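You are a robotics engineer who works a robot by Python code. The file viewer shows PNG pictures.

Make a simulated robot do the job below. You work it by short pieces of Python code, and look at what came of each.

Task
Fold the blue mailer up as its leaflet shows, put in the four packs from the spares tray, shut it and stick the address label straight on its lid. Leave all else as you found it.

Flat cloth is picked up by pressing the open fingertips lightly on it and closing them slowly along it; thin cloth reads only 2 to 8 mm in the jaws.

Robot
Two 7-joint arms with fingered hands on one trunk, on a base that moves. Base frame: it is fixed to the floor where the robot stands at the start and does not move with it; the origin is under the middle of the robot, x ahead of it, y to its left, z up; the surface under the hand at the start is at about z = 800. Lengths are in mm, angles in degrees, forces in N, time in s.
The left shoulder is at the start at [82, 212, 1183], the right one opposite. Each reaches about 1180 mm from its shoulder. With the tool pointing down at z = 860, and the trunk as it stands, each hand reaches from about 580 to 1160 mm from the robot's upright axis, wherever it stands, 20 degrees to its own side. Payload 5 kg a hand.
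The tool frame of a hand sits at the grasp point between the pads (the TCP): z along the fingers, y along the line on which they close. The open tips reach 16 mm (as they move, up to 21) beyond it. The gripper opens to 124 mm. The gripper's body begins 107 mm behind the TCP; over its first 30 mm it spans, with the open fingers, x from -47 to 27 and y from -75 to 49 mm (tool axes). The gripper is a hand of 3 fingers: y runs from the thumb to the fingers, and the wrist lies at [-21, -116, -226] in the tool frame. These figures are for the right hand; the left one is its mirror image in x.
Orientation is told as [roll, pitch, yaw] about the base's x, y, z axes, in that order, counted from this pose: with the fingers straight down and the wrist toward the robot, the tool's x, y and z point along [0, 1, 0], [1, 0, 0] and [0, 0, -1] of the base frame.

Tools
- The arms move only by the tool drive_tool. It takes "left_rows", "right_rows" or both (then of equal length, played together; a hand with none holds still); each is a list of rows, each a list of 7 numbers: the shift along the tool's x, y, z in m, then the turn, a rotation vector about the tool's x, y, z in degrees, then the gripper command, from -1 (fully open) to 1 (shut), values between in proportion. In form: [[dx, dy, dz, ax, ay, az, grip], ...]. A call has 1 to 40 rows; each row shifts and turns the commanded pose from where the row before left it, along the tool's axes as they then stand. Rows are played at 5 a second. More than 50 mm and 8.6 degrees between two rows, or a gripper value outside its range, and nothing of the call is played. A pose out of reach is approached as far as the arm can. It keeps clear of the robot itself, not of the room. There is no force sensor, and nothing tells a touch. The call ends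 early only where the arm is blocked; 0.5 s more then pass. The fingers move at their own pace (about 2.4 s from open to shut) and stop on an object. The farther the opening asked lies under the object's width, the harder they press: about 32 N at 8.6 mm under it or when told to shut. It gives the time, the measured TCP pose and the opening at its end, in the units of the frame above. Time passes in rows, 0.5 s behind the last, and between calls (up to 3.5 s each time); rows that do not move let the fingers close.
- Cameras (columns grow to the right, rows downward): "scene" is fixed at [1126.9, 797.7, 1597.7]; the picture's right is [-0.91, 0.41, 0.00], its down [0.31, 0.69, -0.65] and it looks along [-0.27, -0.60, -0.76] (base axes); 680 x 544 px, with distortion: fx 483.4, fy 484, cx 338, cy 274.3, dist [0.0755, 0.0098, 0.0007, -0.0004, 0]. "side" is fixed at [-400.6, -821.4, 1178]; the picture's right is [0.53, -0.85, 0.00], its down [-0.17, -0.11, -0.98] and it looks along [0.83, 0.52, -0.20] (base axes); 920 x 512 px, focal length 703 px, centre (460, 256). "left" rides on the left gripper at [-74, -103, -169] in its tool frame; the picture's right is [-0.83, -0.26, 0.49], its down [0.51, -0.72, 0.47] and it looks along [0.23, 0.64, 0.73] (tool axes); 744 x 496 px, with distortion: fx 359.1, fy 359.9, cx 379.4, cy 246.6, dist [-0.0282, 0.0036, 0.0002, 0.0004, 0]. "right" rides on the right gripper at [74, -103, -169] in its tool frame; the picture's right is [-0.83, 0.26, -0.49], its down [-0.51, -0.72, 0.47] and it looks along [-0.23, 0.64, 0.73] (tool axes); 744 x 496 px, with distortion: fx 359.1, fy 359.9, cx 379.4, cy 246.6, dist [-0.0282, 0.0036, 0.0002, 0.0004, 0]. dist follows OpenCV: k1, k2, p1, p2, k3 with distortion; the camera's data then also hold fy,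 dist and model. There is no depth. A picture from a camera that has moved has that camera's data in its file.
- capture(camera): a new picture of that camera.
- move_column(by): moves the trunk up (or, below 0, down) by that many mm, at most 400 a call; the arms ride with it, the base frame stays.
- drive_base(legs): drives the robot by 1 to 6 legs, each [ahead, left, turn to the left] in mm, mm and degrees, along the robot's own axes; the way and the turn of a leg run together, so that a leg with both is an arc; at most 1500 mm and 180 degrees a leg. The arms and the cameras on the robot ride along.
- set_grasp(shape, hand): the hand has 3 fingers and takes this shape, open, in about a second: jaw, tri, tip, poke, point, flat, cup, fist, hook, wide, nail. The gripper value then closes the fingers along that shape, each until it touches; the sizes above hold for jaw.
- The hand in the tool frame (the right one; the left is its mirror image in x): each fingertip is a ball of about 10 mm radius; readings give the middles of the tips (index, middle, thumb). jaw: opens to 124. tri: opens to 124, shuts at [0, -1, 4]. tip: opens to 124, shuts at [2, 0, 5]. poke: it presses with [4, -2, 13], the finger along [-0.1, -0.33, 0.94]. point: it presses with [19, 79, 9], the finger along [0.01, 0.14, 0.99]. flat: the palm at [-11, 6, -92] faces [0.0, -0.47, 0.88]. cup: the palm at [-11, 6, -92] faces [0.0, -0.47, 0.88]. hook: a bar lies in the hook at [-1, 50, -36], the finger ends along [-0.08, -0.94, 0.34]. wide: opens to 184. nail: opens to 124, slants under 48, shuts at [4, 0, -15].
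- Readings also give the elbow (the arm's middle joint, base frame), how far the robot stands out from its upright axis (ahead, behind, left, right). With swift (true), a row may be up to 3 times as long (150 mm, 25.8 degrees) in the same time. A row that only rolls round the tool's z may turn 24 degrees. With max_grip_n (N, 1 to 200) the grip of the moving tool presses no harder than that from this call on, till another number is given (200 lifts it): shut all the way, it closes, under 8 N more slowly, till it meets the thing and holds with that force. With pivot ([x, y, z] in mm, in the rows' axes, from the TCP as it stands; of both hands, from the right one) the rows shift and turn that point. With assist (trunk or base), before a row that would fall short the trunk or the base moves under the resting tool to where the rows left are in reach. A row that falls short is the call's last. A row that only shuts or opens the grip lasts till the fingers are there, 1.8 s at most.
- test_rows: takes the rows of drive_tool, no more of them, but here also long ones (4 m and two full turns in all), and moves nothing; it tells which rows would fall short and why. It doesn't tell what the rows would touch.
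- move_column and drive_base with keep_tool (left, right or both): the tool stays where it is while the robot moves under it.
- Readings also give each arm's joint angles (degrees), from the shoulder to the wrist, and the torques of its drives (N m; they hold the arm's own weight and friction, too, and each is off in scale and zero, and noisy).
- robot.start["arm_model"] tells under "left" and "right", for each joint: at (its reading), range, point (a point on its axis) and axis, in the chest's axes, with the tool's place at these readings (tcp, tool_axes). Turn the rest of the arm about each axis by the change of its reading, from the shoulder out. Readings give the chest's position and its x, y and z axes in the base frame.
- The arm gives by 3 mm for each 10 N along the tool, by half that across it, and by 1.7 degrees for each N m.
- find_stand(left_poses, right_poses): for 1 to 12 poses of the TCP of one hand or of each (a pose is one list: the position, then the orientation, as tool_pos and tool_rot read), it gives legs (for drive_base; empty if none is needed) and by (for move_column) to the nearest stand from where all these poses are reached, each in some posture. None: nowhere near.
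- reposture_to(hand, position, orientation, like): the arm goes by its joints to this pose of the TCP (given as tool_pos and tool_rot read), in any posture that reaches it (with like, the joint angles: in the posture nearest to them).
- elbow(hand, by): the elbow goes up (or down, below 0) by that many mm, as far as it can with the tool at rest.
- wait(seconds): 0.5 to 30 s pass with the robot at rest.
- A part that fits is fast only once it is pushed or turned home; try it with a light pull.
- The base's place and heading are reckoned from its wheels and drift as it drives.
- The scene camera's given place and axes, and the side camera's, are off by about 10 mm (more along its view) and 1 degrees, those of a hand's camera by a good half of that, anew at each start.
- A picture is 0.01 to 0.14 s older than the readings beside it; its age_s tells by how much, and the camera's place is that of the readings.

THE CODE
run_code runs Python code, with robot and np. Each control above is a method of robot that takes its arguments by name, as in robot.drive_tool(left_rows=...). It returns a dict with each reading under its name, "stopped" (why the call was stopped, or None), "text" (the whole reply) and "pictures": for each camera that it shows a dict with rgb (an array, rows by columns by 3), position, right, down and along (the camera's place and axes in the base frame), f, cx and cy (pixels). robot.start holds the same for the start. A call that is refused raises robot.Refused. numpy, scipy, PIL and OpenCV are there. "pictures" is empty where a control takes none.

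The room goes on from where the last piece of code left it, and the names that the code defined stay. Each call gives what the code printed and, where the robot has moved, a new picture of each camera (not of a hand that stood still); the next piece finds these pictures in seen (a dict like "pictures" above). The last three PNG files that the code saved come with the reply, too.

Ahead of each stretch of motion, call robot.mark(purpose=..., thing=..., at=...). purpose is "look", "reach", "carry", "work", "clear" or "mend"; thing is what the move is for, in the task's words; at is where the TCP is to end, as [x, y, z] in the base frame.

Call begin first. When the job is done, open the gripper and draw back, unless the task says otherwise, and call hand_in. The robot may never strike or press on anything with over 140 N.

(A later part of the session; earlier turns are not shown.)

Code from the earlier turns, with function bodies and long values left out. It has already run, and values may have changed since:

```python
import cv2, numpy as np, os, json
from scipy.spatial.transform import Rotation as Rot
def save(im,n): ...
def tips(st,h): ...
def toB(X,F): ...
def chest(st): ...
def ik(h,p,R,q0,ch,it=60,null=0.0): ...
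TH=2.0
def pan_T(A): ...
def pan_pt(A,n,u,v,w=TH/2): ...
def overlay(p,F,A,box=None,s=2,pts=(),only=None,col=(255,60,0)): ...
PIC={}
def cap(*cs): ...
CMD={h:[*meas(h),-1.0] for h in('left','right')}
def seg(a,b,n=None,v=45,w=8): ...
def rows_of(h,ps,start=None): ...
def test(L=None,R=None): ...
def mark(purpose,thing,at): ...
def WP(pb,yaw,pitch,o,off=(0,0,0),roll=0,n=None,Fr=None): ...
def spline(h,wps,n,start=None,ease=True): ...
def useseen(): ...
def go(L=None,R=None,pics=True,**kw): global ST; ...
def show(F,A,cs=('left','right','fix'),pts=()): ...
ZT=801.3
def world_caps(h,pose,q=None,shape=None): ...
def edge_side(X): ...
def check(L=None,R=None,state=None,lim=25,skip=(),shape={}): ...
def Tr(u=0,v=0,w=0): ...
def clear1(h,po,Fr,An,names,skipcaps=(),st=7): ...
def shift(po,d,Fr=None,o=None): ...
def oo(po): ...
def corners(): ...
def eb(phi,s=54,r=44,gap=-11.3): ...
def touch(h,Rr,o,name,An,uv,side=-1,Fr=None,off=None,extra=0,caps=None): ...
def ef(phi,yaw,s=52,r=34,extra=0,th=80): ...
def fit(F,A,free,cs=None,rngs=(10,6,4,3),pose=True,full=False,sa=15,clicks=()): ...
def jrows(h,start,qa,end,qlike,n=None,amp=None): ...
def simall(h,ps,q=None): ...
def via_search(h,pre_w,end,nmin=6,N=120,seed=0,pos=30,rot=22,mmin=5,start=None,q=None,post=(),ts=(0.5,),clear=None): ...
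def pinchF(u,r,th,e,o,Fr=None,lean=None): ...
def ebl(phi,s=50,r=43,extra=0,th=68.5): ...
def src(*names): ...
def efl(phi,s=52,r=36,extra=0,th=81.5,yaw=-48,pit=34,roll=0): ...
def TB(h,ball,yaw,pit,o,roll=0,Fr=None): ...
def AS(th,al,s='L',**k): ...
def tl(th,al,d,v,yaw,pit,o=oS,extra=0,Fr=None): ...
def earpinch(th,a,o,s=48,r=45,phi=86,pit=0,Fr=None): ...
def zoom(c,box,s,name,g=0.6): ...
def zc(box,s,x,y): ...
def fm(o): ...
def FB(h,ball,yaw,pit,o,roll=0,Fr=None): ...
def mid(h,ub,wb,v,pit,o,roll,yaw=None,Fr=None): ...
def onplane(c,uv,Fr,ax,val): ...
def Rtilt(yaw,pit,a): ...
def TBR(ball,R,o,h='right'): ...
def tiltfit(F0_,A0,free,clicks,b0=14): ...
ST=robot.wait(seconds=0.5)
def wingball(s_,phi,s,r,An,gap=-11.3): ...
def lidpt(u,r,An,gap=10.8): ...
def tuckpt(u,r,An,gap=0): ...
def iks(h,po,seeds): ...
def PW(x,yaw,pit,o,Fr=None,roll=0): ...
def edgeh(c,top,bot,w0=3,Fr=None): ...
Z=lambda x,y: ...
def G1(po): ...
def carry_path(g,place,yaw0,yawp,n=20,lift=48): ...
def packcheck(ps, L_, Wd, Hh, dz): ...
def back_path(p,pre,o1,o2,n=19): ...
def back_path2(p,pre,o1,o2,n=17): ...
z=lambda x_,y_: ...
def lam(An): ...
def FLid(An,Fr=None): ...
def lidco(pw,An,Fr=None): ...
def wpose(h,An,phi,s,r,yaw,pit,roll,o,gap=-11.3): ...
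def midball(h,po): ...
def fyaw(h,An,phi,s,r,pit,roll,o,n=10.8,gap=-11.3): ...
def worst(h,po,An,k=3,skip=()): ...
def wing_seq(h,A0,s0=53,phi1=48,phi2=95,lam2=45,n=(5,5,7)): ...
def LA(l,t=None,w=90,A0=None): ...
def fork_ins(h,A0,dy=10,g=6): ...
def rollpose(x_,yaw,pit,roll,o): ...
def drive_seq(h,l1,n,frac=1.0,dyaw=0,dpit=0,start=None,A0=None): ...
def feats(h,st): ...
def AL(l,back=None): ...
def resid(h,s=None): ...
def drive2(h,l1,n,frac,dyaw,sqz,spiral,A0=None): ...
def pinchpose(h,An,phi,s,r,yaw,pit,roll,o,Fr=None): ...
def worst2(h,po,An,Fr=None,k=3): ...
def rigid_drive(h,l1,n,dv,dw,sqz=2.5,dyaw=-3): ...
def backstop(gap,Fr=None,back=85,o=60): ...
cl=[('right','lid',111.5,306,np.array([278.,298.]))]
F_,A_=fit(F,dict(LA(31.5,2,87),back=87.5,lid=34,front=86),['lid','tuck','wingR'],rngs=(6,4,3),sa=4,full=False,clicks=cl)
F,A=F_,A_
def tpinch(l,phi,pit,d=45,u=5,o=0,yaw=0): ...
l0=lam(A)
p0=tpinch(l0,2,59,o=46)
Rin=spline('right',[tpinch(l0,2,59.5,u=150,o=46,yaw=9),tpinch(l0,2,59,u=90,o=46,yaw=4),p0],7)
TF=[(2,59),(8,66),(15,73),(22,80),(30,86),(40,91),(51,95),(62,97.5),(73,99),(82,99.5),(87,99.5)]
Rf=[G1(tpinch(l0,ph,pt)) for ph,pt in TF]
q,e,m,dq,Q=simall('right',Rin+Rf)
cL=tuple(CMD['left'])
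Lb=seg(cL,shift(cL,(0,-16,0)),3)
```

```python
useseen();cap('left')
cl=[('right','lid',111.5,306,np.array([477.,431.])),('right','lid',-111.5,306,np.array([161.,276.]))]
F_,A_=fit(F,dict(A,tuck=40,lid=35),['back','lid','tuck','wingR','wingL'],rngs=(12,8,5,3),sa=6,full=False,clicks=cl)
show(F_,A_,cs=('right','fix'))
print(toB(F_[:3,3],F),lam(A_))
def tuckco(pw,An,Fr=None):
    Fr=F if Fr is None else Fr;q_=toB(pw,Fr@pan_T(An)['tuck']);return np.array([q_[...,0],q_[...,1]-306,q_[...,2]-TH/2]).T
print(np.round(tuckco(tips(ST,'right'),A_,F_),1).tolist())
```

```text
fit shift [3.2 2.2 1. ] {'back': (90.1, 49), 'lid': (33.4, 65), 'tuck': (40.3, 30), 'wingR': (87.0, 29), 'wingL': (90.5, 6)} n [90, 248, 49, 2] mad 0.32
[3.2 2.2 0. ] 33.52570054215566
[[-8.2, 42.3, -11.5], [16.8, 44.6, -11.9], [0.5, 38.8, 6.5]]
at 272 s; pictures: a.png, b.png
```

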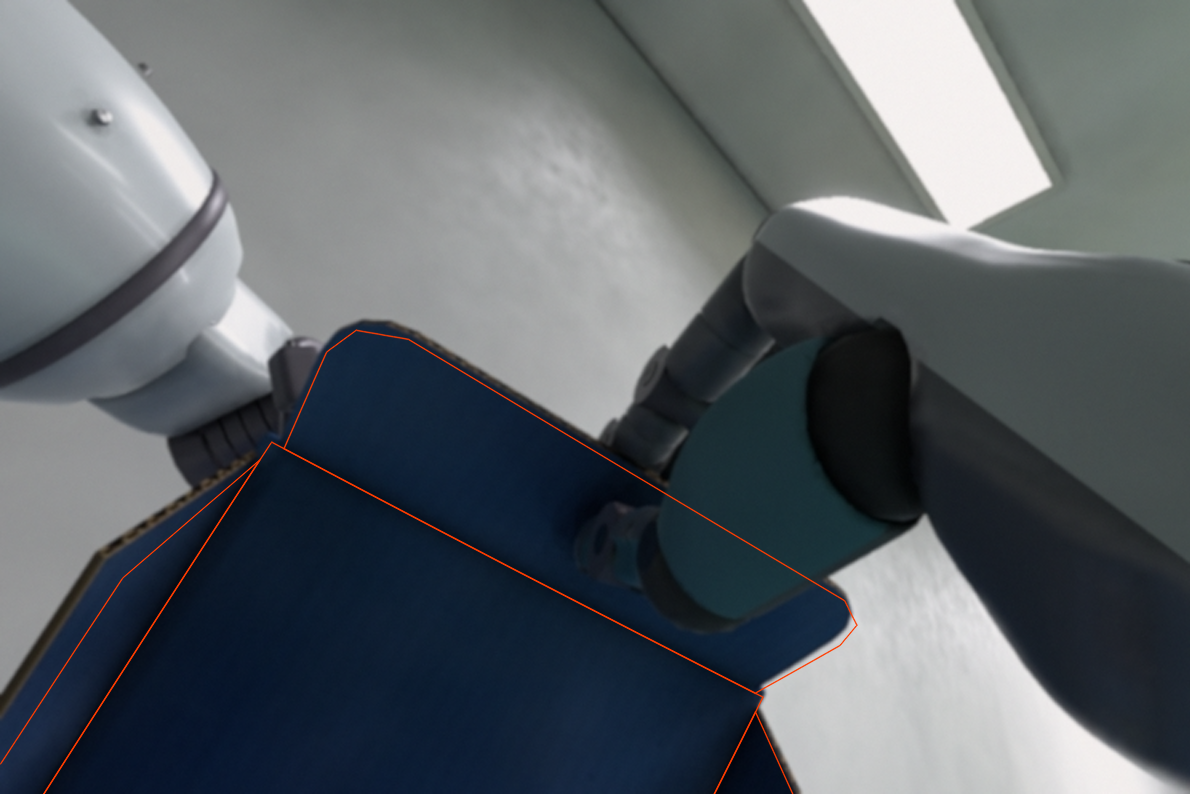

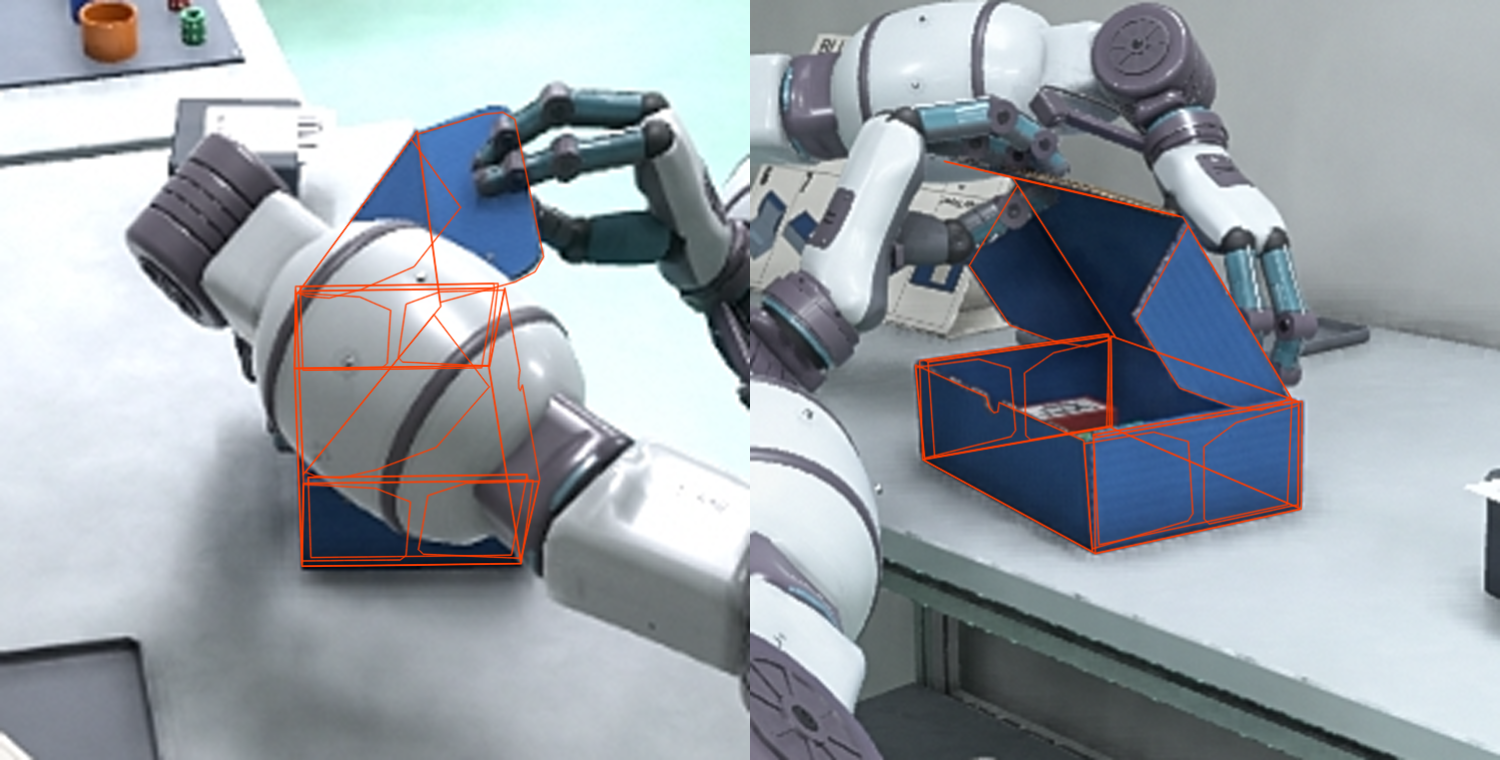

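```python
mark('work','fold in the tuck flap of the mailer lid',Rf[-1][0])
go(None,Rf[6:])
print('right',np.round(lidco(tips(ST,'right'),A),1).tolist(),resid('right'),resid('left'))
```

```text
t 273.5
left B [-1.  94.6 62.1] err [ 1.2 -5.2 -0.6] rot [ 0.3 -0.  -0.3] open 60.2 q [98.2, 32.6, -66.1, 79.3, 101.0, -67.6, -37.9] elbow [-445. -188.  231.]
   tips [[39.6, 90.0, 62.4], [37.5, 114.4, 57.8], [-40.7, 90.7, 54.4]] tool [[-8.9, 39.7, 4.6], [16.0, 40.1, 5.5], [1.5, -40.4, 4.0]] tq [41.54, -3.84, 14.83, 3.5, 3.0, 0.28, -0.66]
right B [  4.  -47.1 188.1] err [-1.  -4.4  4.5] rot [0.8 0.2 0.4] open 0.0 q [66.0, 34.1, -75.3, 116.2, 83.2, 74.6, -75.3] elbow [ 433. -425.   45.]
   tips [[-4.7, -42.7, 193.1], [19.1, -45.6, 193.2], [3.9, -41.7, 176.2]] tool [[8.7, 4.1, 5.3], [-15.1, 4.8, 2.3], [0.1, -12.7, 3.2]] tq [21.25, 6.23, 10.17, 5.65, 2.08, -0.53, -0.02]
right [[-4.7, 167.3, 43.7], [19.1, 168.9, 46.1], [3.9, 152.4, 51.7]] [ 2.7 -1.1 -0.3] [ 1.5 -0.8  0.2]
at 274 s; pictures: scene, right, side
```

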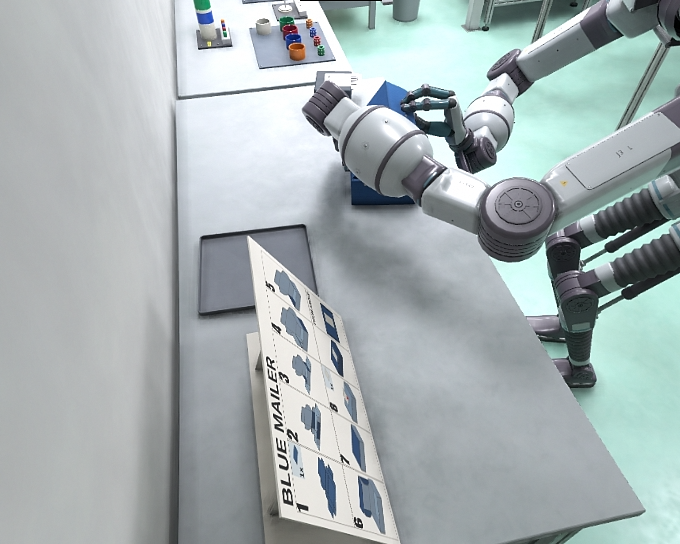

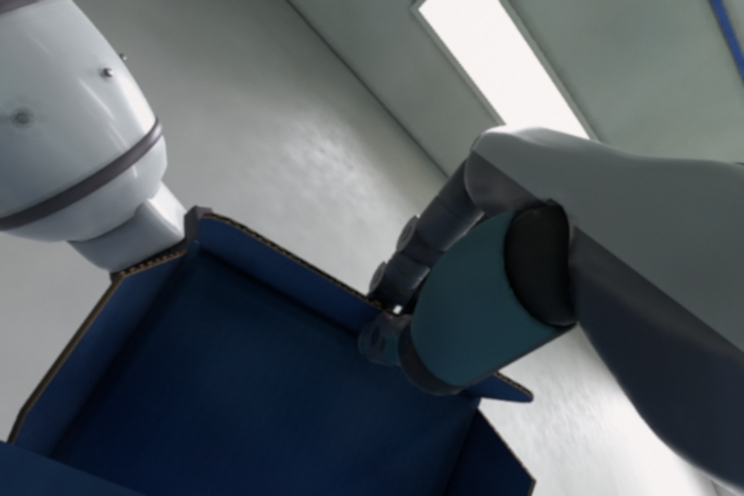

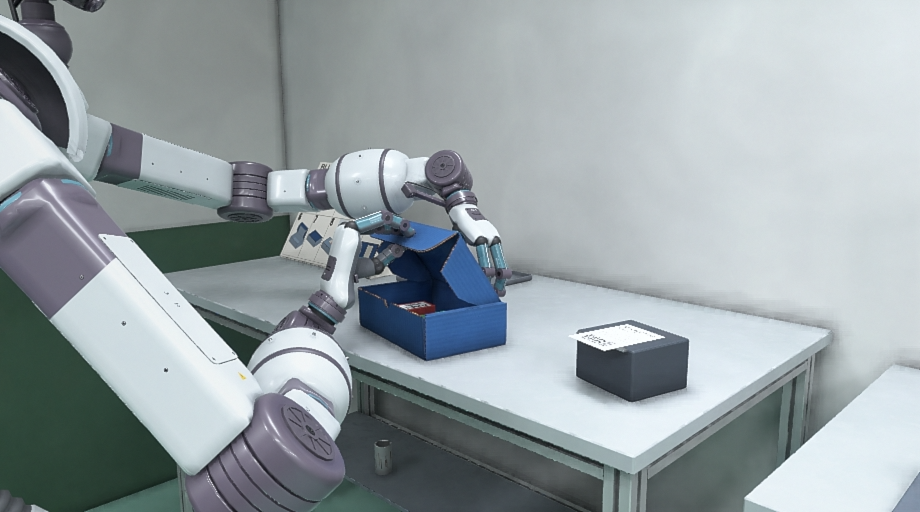

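```python
useseen();cap('left')
cl=[('right','lid',111.5,306,np.array([479.,403.])),('right','wingL',-175.5,276,np.array([116.,277.])),('right','wingL',-175.5,219,np.array([21.,412.])),('right','wingR',175.5,276,np.array([535.,482.]))]
F_,A_=fit(F,dict(A,tuck=80,lid=35),['back','lid','tuck','wingR','wingL'],rngs=(12,8,5,3),sa=6,full=False,clicks=cl)
show(F_,A_,cs=('right','fix'))
print(toB(F_[:3,3],F),lam(A_))
print(np.round(tuckco(tips(ST,'right'),A_,F_),1).tolist())
```

```text
fit shift [2.2 3.5 0.7] {'back': (90.7, 41), 'lid': (33.3, 63), 'tuck': (78.7, 34), 'wingR': (83.7, 33), 'wingL': (84.0, 3)} n [71, 236, 53, 7] mad 0.32
[2.2 3.5 0. ] 34.01671383123359
[[-7.5, 38.1, -6.8], [16.3, 41.0, -8.1], [1.1, 43.8, 9.2]]
at 274 s; pictures: a.png, b.png
```

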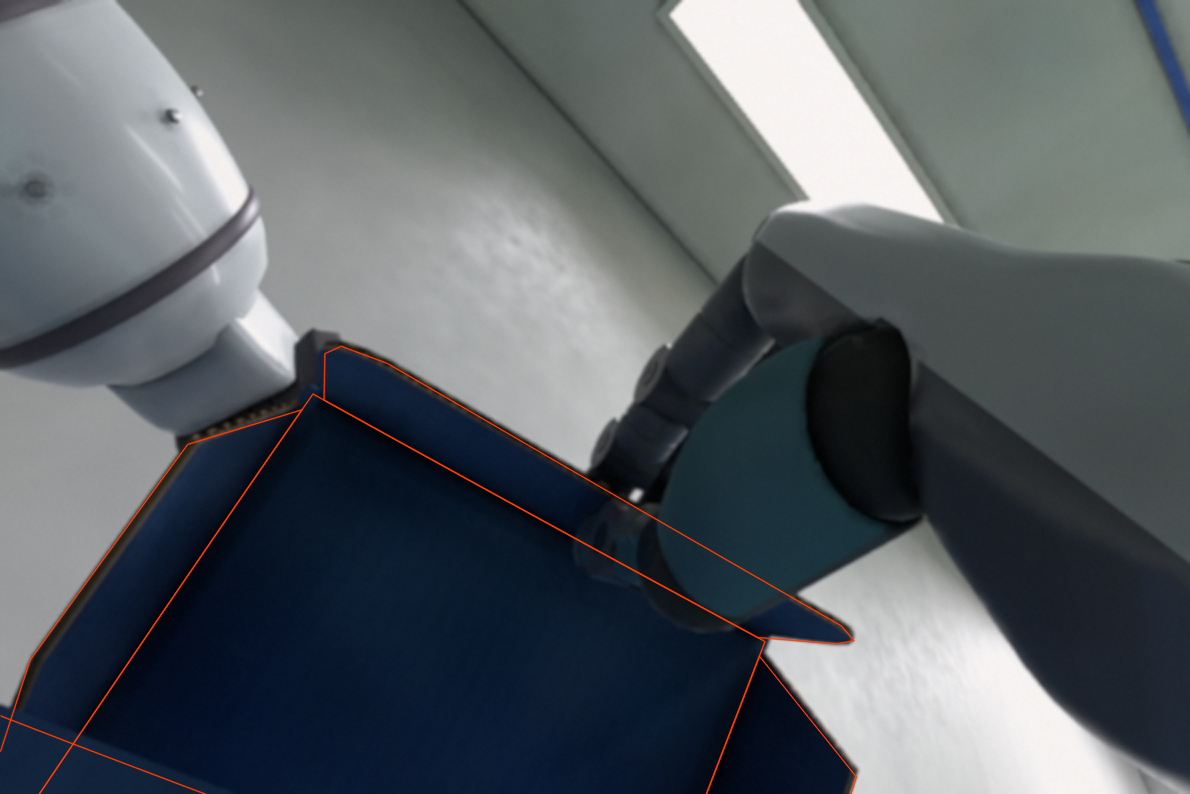

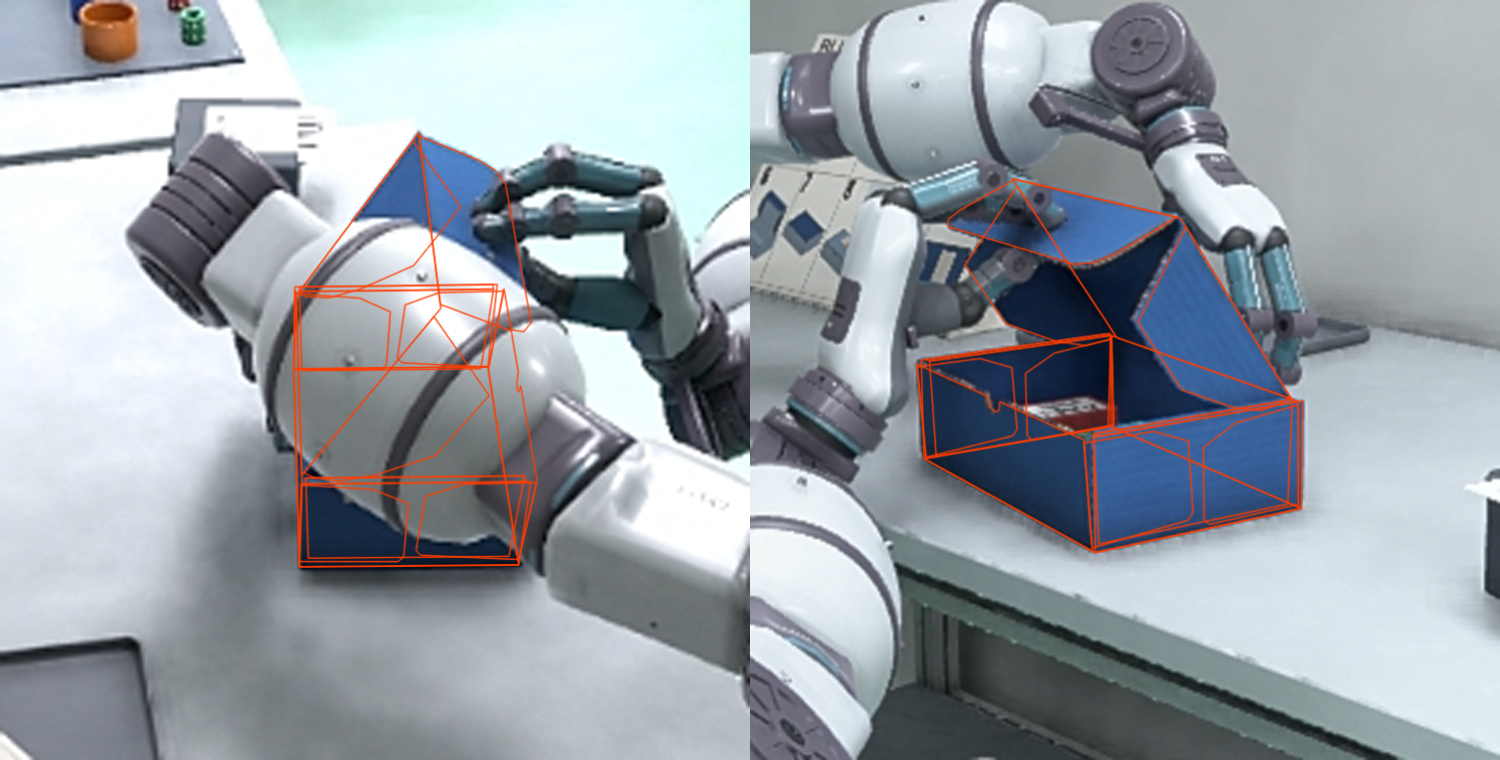

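```python
F,A=F_,A_
qn=np.array(ST['right_joint angles'])
for tb in((-51,214),(-75,133),(-82,90)):
    print(tb)
    for yaw in(0,15,30):
        row=[]
        for pit in(30,38,46,54):
            po=TB('right',(10,*tb),yaw,pit,44);best=None
            for s_ in([75,32,-63,136,149,80,-114],[45,20,-40,136,150,65,-125],[95,35,-85,136,150,90,-105],[30,10,-30,136,150,60,-130]):
                q,e,m,el=ik('right',po[0],po[1],np.array(s_,float),chest(ST),it=80,null=0.3)
                if e<2 and q[5]>0 and(best is None or m>best[0]): best=(m,q)
            row.append(None if best is None else (pit,round(best[0]),np.round(best[1][[0,2,3,4,5]]).astype(int).tolist()))
        print('  yaw',yaw,row)
```

```text
(-51, 214)
  yaw 0 [None, None, None, (54, 6, [70, -55, 138, 156, 80])]
  yaw 15 [None, None, None, (54, 0, [103, -87, 138, 164, 68])]
  yaw 30 [None, None, None, (54, 7, [122, -106, 135, 157, 47])]
(-75, 133)
  yaw 0 [None, None, (46, 7, [63, -55, 137, 156, 80]), (54, 7, [62, -59, 137, 145, 75])]
  yaw 15 [None, None, None, (54, 7, [86, -82, 137, 152, 65])]
  yaw 30 [None, None, (46, 5, [118, -110, 135, 159, 48]), (54, 10, [104, -99, 134, 146, 47])]
(-82, 90)
  yaw 0 [None, (38, 2, [59, -52, 135, 162, 81]), (46, 9, [60, -58, 135, 151, 76]), (54, 9, [57, -60, 135, 140, 71])]
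  yaw 15 [None, None, (46, 5, [90, -87, 136, 159, 66]), (54, 9, [78, -80, 135, 145, 62])]
  yaw 30 [None, None, (46, 10, [109, -106, 133, 154, 47]), (54, 12, [94, -94, 132, 141, 45])]
at 274 s; pictures: none, as the robot has not moved
```

```python
c=tuple(CMD['right'])
d_=tuckpt(0,41,LA(32.5,92,85))-tuckpt(0,41,LA(34,78.7,85));d_=d_*(1+1.2/np.linalg.norm(d_));print(d_)
e1=shift(c,d_*0.55);e2=shift(c,d_)
op=shift(e2,(0,-3,6),o=46)
Ar=LA(31,63,85)
pre=TB('right',tuckpt(0,52,Ar,-11.3-17),0,57,42)
W=[shift(op,(0,-34,6)),TB('right',(1,-104,196),0,80,44),TB('right',(0,-92,232),0,66,42),pre]
Rr_=spline('right',W,10,start=op)
seq=[e1,e2,shift(e2,(0,0,0),o=46)]+Rr_
q,e,m,dq,Q=simall('right',seq);print(np.round(Q).tolist(),e,m,dq)
for phi,l in((58,31),(68,33)):
    print([round(min(clear1('right',po,F,LA(l,phi,85),['tuck','lid']).values())) for po in Rr_])
for nm,a,b,r in world_caps('right',e2,Q[1])[11:15]:
    print(nm,[ round(np.hypot(max(0,-edge_side(x_)),max(0,x_[2]-ZT))-r) for x_ in(a,b)])
test(None,seq)
```

```text
[ 0.   8.4 -5.9]
[[66.0, 34.0, -75.0, 115.0, 84.0, 74.0, -75.0], [66.0, 33.0, -75.0, 114.0, 84.0, 74.0, -75.0], [66.0, 33.0, -75.0, 114.0, 84.0, 74.0, -75.0], [65.0, 35.0, -76.0, 118.0, 83.0, 75.0, -77.0], [64.0, 35.0, -76.0, 121.0, 85.0, 74.0, -80.0], [63.0, 36.0, -74.0, 126.0, 92.0, 73.0, -86.0], [63.0, 37.0, -73.0, 132.0, 100.0, 72.0, -92.0], [63.0, 36.0, -71.0, 136.0, 109.0, 72.0, -99.0], [65.0, 35.0, -68.0, 140.0, 120.0, 74.0, -107.0], [68.0, 34.0, -65.0, 142.0, 131.0, 77.0, -113.0], [70.0, 32.0, -63.0, 142.0, 140.0, 80.0, -117.0], [72.0, 31.0, -61.0, 140.0, 147.0, 81.0, -118.0], [74.0, 30.0, -59.0, 138.0, 153.0, 82.0, -119.0]] 0.09939533108343157 2.090223642645327 11.0761355274483
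[2, 9, 21, 27, 25, 24, 24, 21, 14, 13]
[17, 20, 14, 14, 19, 26, 33, 34, 30, 25]
flange [46, 38]
cam [27, 18]
cam [42, 70]
wrist [16, 16]
13 rows: every row is in reach
right fingertips at the last pose, as now bent (base frame): [[556.0, -109.0, 1062.0], [545.0, -130.0, 1064.0], [543.0, -112.0, 1049.0]]
at 274 s; pictures: scene, side
```

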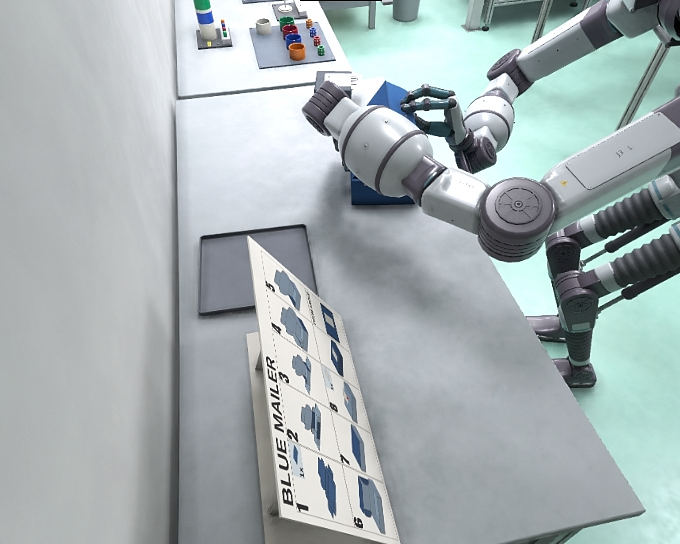

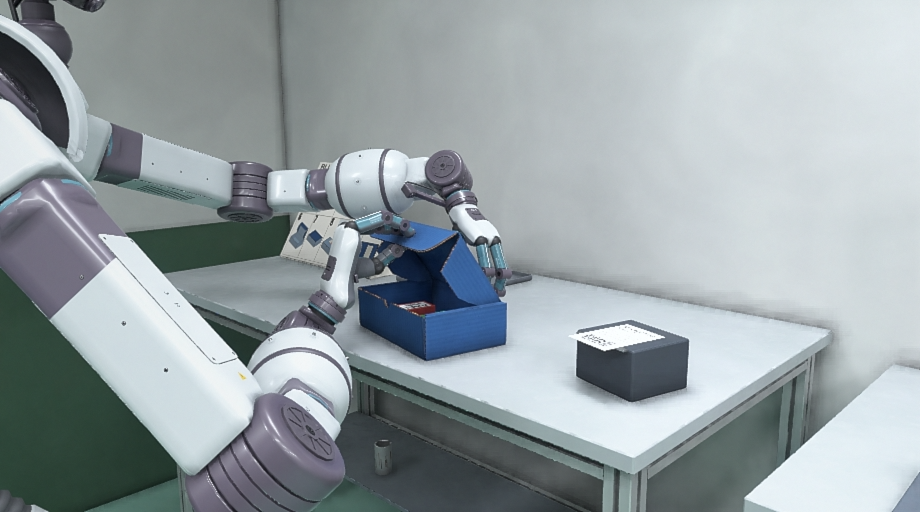

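```python
mark('work','fold in the tuck flap of the mailer lid',e2[0])
go(None,seq[:2]);print(resid('right'))
mark('reach','outside of the tuck flap, to push it into the box',pre[0])
go(None,seq[2:])
```

```text
t 274.3
left B [-1.6 92.  63.1] err [ 1.6 -4.4  0.4] rot [ 0.4 -0.  -0.4] open 59.7 q [98.2, 32.6, -66.1, 79.2, 101.0, -67.7, -38.2] elbow [-449. -186.  231.]
   tips [[39.1, 87.2, 62.6], [37.2, 111.2, 58.8], [-41.4, 88.1, 56.2]] tool [[-8.3, 39.7, 5.3], [16.0, 40.1, 5.5], [0.9, -40.5, 3.3]] tq [41.09, -5.14, 13.7, 4.01, 3.95, -0.67, -0.47]
right B [  0.9 -44.8 185.5] err [-1.3 -6.9  7.8] rot [1.8 0.3 0.4] open 0.0 q [66.1, 33.4, -75.2, 114.6, 82.2, 75.0, -74.1] elbow [ 421. -432.   43.]
   tips [[-7.0, -40.7, 191.9], [15.5, -43.4, 191.3], [0.8, -39.2, 173.7]] tool [[8.0, 5.4, 5.2], [-14.5, 5.5, 2.6], [0.1, -12.7, 3.2]] tq [18.54, 6.44, 7.59, 2.22, 3.88, -1.76, -0.06]
[ 4.5 -2.4 -0.4]
t 278.3
left B [-2.1 91.7 62. ] err [ 1.1 -4.7 -0.7] rot [ 0.2 -0.  -0.2] open 59.7 q [98.1, 32.7, -66.1, 79.5, 101.0, -67.6, -37.8] elbow [-448. -184.  231.]
   tips [[37.7, 86.1, 62.0], [36.6, 111.0, 57.6], [-41.8, 86.4, 55.9]] tool [[-9.3, 38.8, 4.9], [16.0, 40.1, 5.5], [-0.5, -40.4, 2.7]] tq [42.22, -2.31, 15.17, 1.14, 1.59, 1.19, -0.84]
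right B [  0.  -41.2 259.7] err [-0.5  0.2 -0.3] rot [-0.2 -0.1 -0.3] open 44.3 q [74.8, 30.5, -59.7, 138.4, 153.1, 82.6, -119.0] elbow [ 406. -368.   83.]
   tips [[-8.0, -20.4, 283.2], [15.7, -20.8, 282.8], [0.7, -56.1, 230.8]] tool [[8.1, 31.0, 4.5], [-15.6, 30.5, 4.5], [-0.7, -32.4, 3.3]] tq [27.03, 3.39, 12.6, 9.16, -1.63, -1.06, 0.41]
at 278 s; pictures: scene, right, side
```

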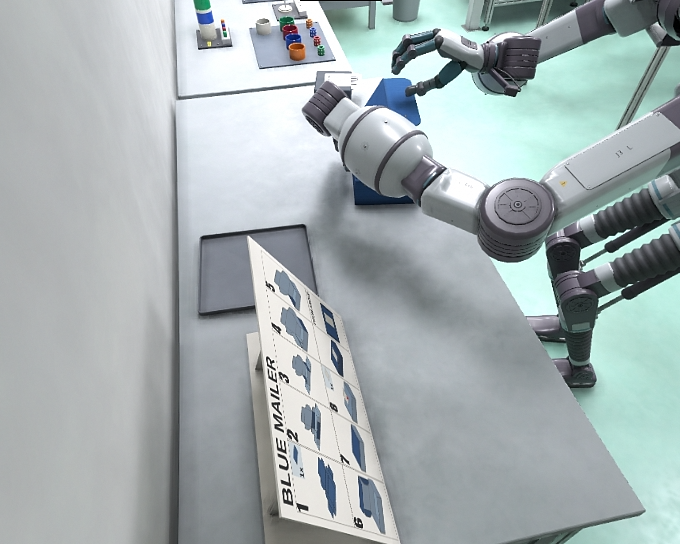

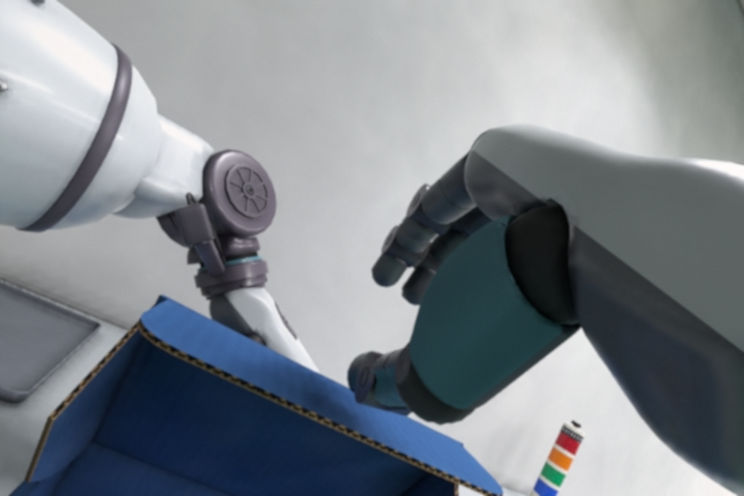

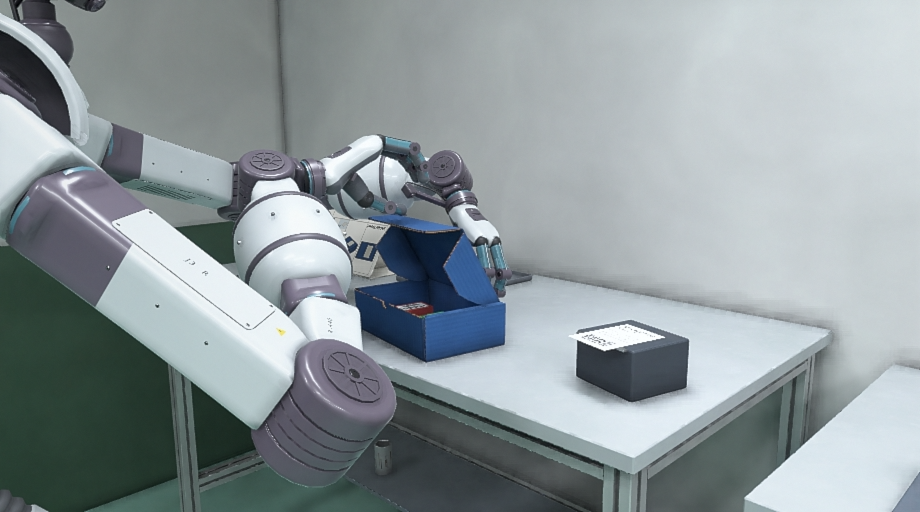

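```python
useseen();cap('left')
cl=[('right','lid',111.5,306,np.array([463.,444.])),('right','lid',-111.5,306,np.array([160.,296.])),('right','wingL',-175.5,276,np.array([52.,417.])),('right','wingL',-175.5,219,np.array([28.,480.]))]
F_,A_=fit(F@Tr(0,-4,0),dict(A,tuck=57,back=87,lid=34),['back','lid','tuck','wingR','wingL','front'],rngs=(12,8,5,3),sa=6,full=False,clicks=cl)
show(F_,A_,cs=('left','right','fix'))
print(toB(F_[:3,3],F),lam(A_),np.round(pan_pt(A_,'lid',0,151.5),1),np.round(pan_pt(A_,'front',50,-151),1))
print(np.round(tuckco(tips(ST,'right'),A_,F_),1).tolist(),np.round(toB(tips(ST,'left'),F_),1).tolist())
```

```text
fit shift [ 1.3 -1.2  1.1] {'back': (90.8, 47), 'lid': (28.7, 87), 'tuck': (59.8, 75), 'wingR': (83.7, 30), 'wingL': (84.6, 11), 'front': (85.6, 26)} n [91, 246, 59, 37] mad 0.46
[ 1.3 -5.2  0. ] 29.486070577109473 [ 0.  78.  73.5] [ 50.  -84.5  72.8]
[[-9.7, 17.8, -75.0], [14.0, 18.6, -74.6], [-1.6, 53.1, -22.2]] [[38.2, 90.6, 62.0], [37.6, 115.5, 57.6], [-41.3, 92.5, 55.9]]
at 278 s; pictures: a.png, b.png, c.png
```

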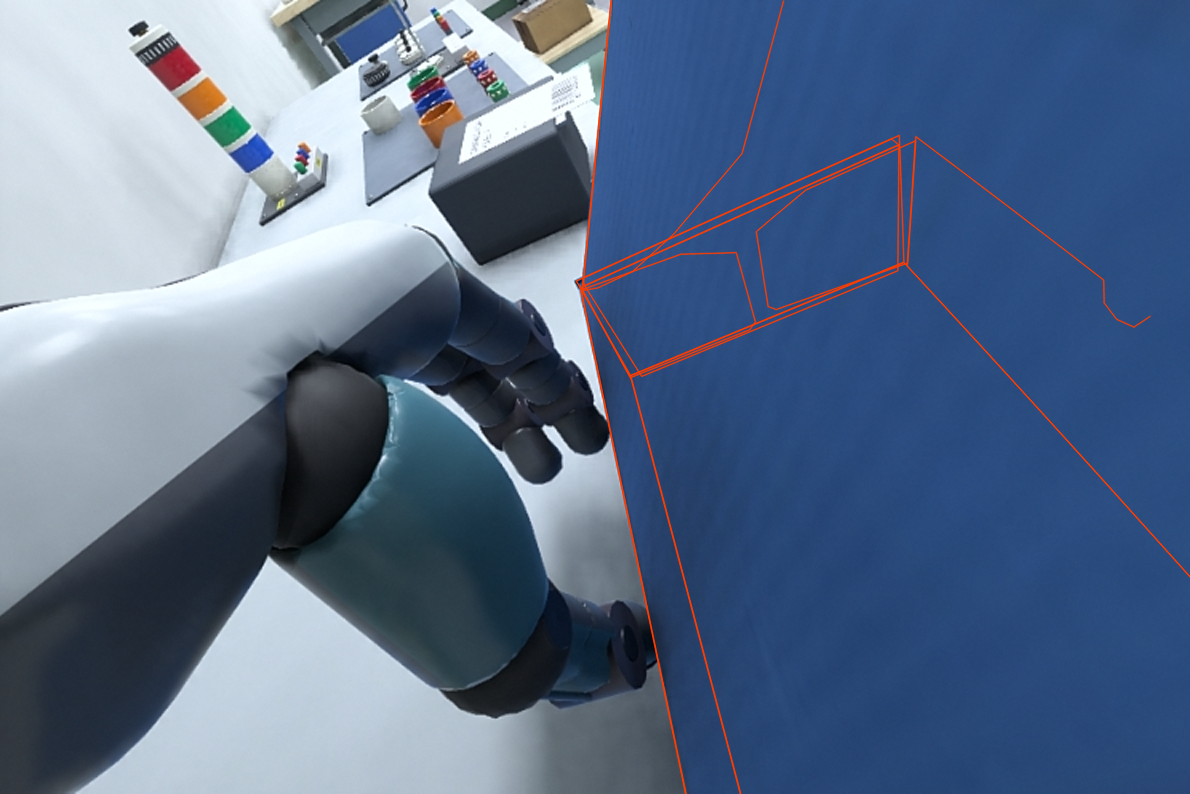

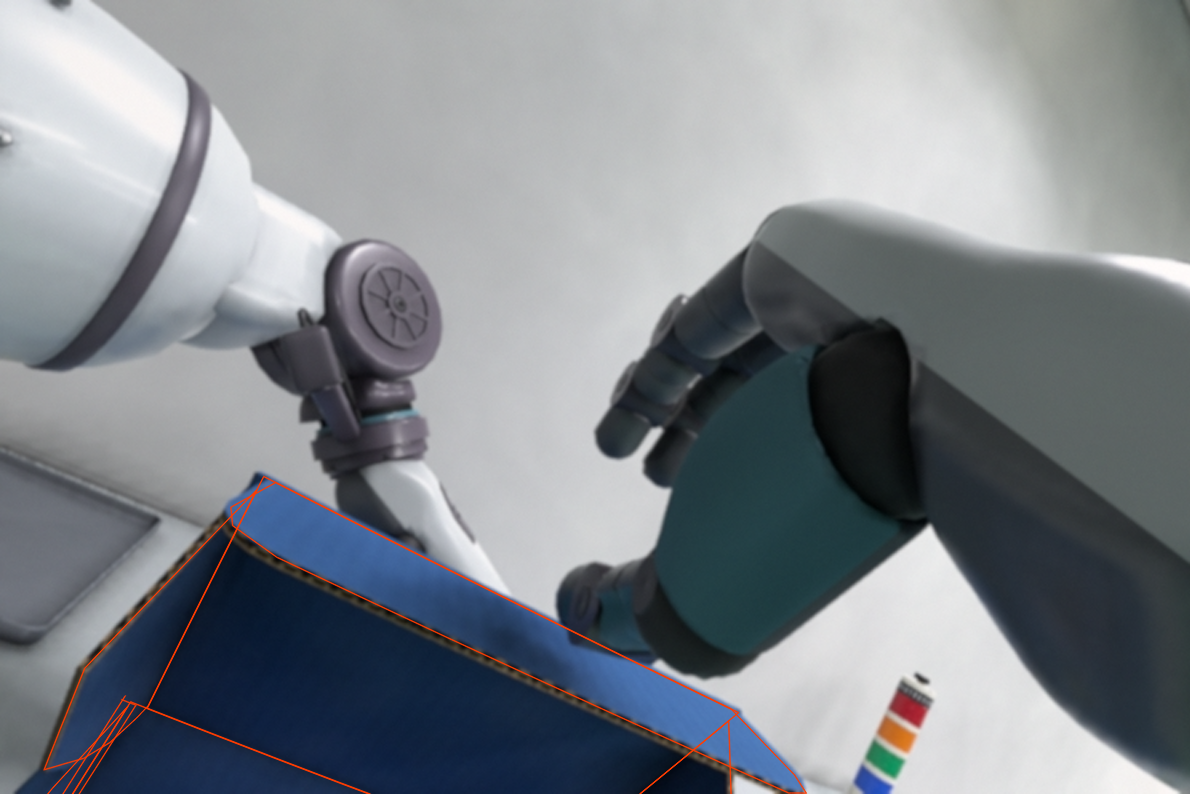

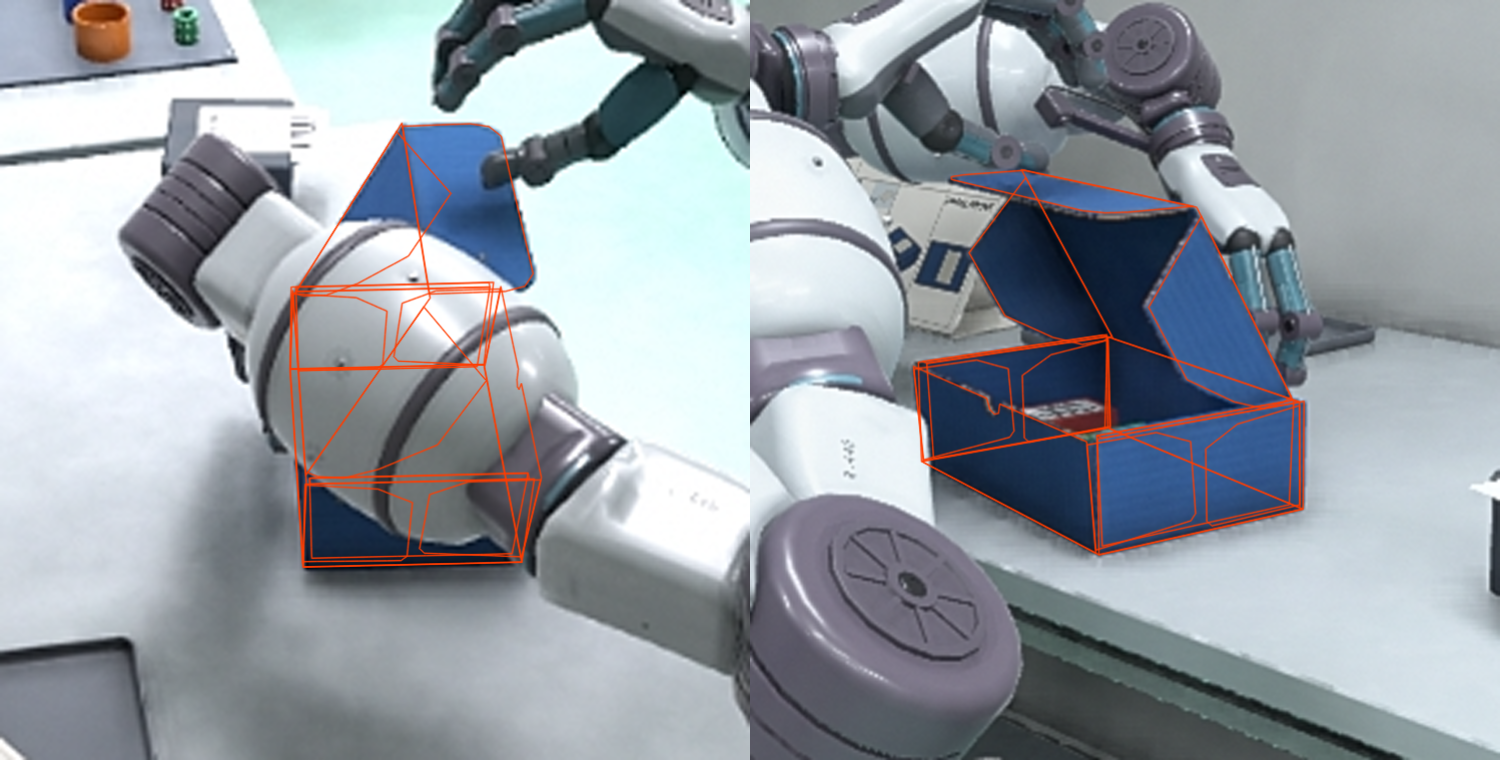

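```python
F,A=F_,A_
Fp=F@Tr(0,3.5,0);M_=np.eye(4);M_[:3,:3]=Rot.from_euler('z',-1.0,degrees=True).as_matrix();Fp=Fp@M_
def tpush(l,phi,d,pit,Fr=None,u=0): return TB('right',tuckpt(u,d,LA(l,phi,88),-11.3),0,pit,42,Fr=Fp if Fr is None else Fr)
C1=[(30,62,51.5,56),(35,70,50.5,54),(41,79,50,51.5),(46,89,49,49),(50,98,48.5,47.5),(55,103,48.5,47),(59,105.5,48.5,47)]
S1=[tpush(*c_) for c_ in C1]
q,e,m,dq,Q=simall('right',S1);print(np.round(Q).tolist(),e,m,dq)
check(None,S1,None,lim=40,skip=('packs',))
r=robot.test_rows(right_rows=rows_of('right',S1));print(r['text'][:200])
if 'every row is in reach' in r['text']:
    mark('work','lower the mailer lid and guide its tuck flap inside the front wall',S1[-1][0])
    go(None,S1);print(resid('right'),resid('left'))
```

```text
[[74.0, 31.0, -60.0, 138.0, 153.0, 81.0, -118.0], [72.0, 32.0, -61.0, 138.0, 153.0, 82.0, -118.0], [71.0, 32.0, -61.0, 139.0, 153.0, 83.0, -118.0], [70.0, 32.0, -62.0, 138.0, 154.0, 83.0, -117.0], [69.0, 32.0, -62.0, 137.0, 155.0, 83.0, -117.0], [68.0, 33.0, -63.0, 137.0, 154.0, 82.0, -116.0], [67.0, 33.0, -64.0, 136.0, 152.0, 81.0, -115.0]] 0.26592718265382326 5.334762704256235 1.6163213864904407
  joints {'right': (5, 2, array([  71.,   32.,  -61.,  139.,  153.,   83., -118.]))} {'left': array([ 98.,  33., -66.,  80., 101., -68., -38.]), 'right': array([  67.,   33.,  -64.,  136.,  152.,   81., -115.])}
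every row is in reach
right fingertips at the last pose, as now bent (base frame): [[554.0, -110.0, 957.0], [544.0, -131.0, 958.0], [510.0, -98.0, 911.0]]
t 280.1
left B [-2.2 96.6 62.8] err [ 0.2 -5.   0.1] rot [ 0.2 -0.  -0.2] open 59.4 q [98.3, 32.7, -66.1, 79.6, 101.0, -67.6, -37.6] elbow [-453. -170.  231.]
   tips [[38.0, 91.5, 62.3], [36.9, 115.2, 58.4], [-42.5, 93.3, 54.3]] tool [[-8.0, 39.4, 5.2], [16.0, 40.1, 5.5], [1.0, -41.0, 4.8]] tq [41.2, -3.03, 14.38, 1.93, 1.99, 0.52, -0.85]
right B [  0.3 -57.5 136.5] err [ 0.9 -1.6  0.6] rot [-0.1  0.1  0.3] open 42.9 q [67.1, 33.6, -63.5, 136.5, 152.9, 80.7, -114.6] elbow [ 416. -424.   54.]
   tips [[-7.4, -32.9, 156.1], [16.3, -33.6, 155.7], [0.4, -77.8, 109.5]] tool [[8.1, 31.0, 4.5], [-15.6, 30.5, 4.5], [-0.4, -33.6, 3.6]] tq [24.43, 5.5, 12.33, 8.49, -1.45, -0.57, 0.37]
[-0.7  0.4 -0. ] [ 0.5 -0.5  0. ]
at 280 s; pictures: scene, right, side
```

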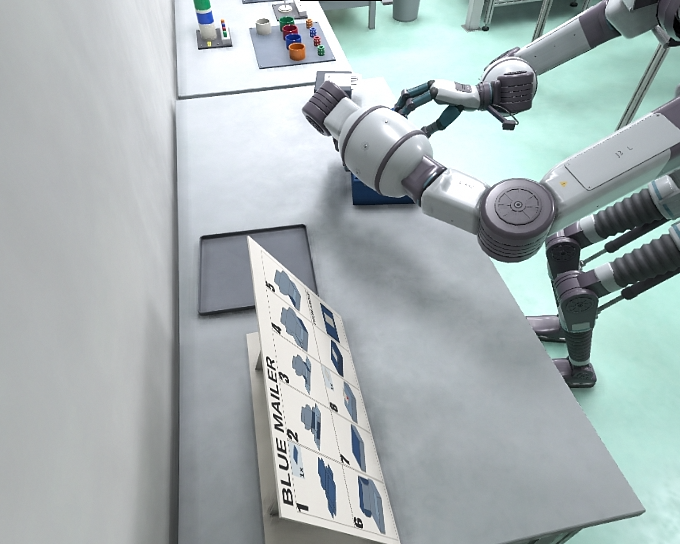

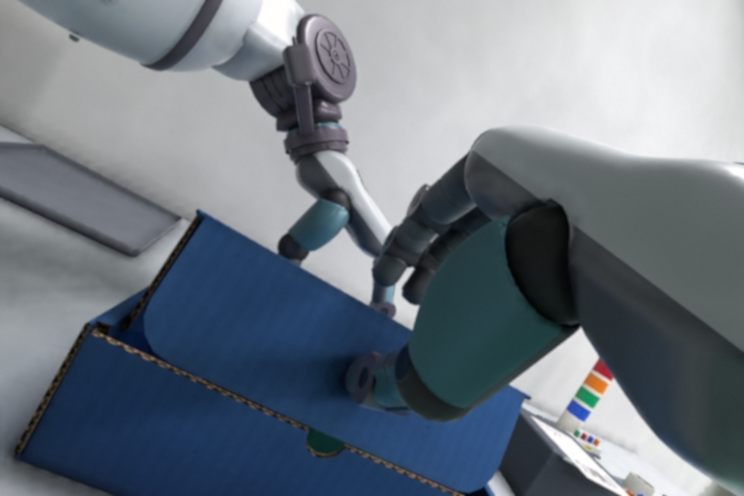

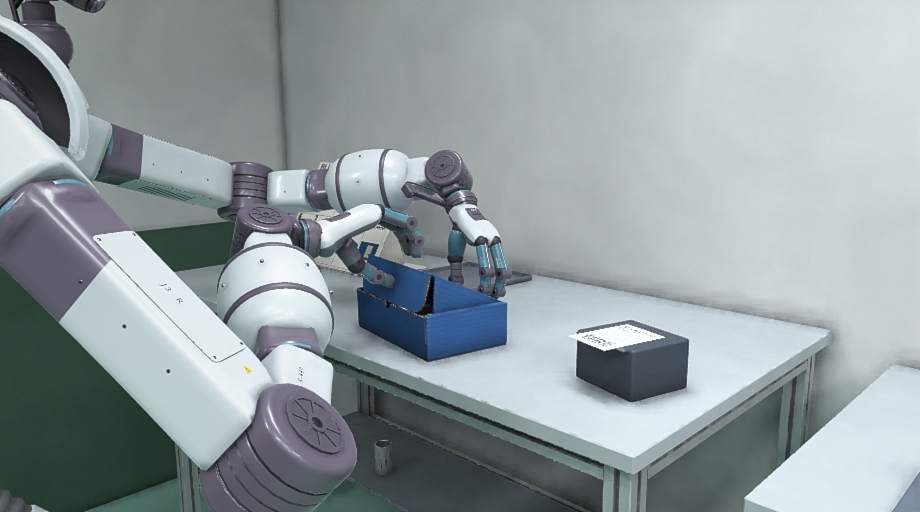

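```python
useseen();cap('left')
cl=[('right','lid',111.5,306,np.array([529.,396.])),('right','lid',-111.5,306,np.array([198.,209.])),('right','front',-119,-151,np.array([88.,326.])),('right','front',-119,-79,np.array([18.,455.]))]
F_,A_=fit(Fp,dict(A,tuck=101,back=90,lid=65,wingL=88,wingR=88),['back','lid','tuck','front'],rngs=(12,8,5,3),sa=6,full=False,clicks=cl)
save(overlay(PIC['right'],F_,A_,None,1.6,()),'a.png');zoom('right',(60,260,510,496),3,'b',0.6);zoom('side',(345,230,520,370),7,'c',0.7)
print(toB(F_[:3,3],Fp),lam(A_),'tip',np.round(tuckpt(0,68,A_),1),'wall',np.round(pan_pt(A_,'front',50,-151),1))
print(np.round(tuckco(tips(ST,'right'),A_,F_),1).tolist(),np.round(lidco(tips(ST,'right'),A_,F_),1).tolist(),np.round(toB(tips(ST,'right'),F_),1).tolist())
```

```text
fit shift [-0.7  0.3  1. ] {'back': (90.3, 37), 'lid': (64.5, 84), 'tuck': (101.0, 37), 'front': (84.6, 36)} n [46, 209, 66, 30] mad 0.26
[-0.7  0.3  0. ] 64.81837135785315 tip [  0.  -77.9  73.3] wall [ 50.  -85.8  72.7]
[[-6.7, -22.3, 19.7], [17.0, -21.8, 19.2], [1.1, 33.8, -12.5]] [[-6.7, 139.5, -25.7], [17.0, 139.8, -25.0], [1.1, 160.3, 35.6]] [[-6.7, -36.7, 156.1], [17.0, -37.3, 155.7], [1.1, -81.6, 109.5]]
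at 280 s; pictures: a.png, b.png, c.png
```

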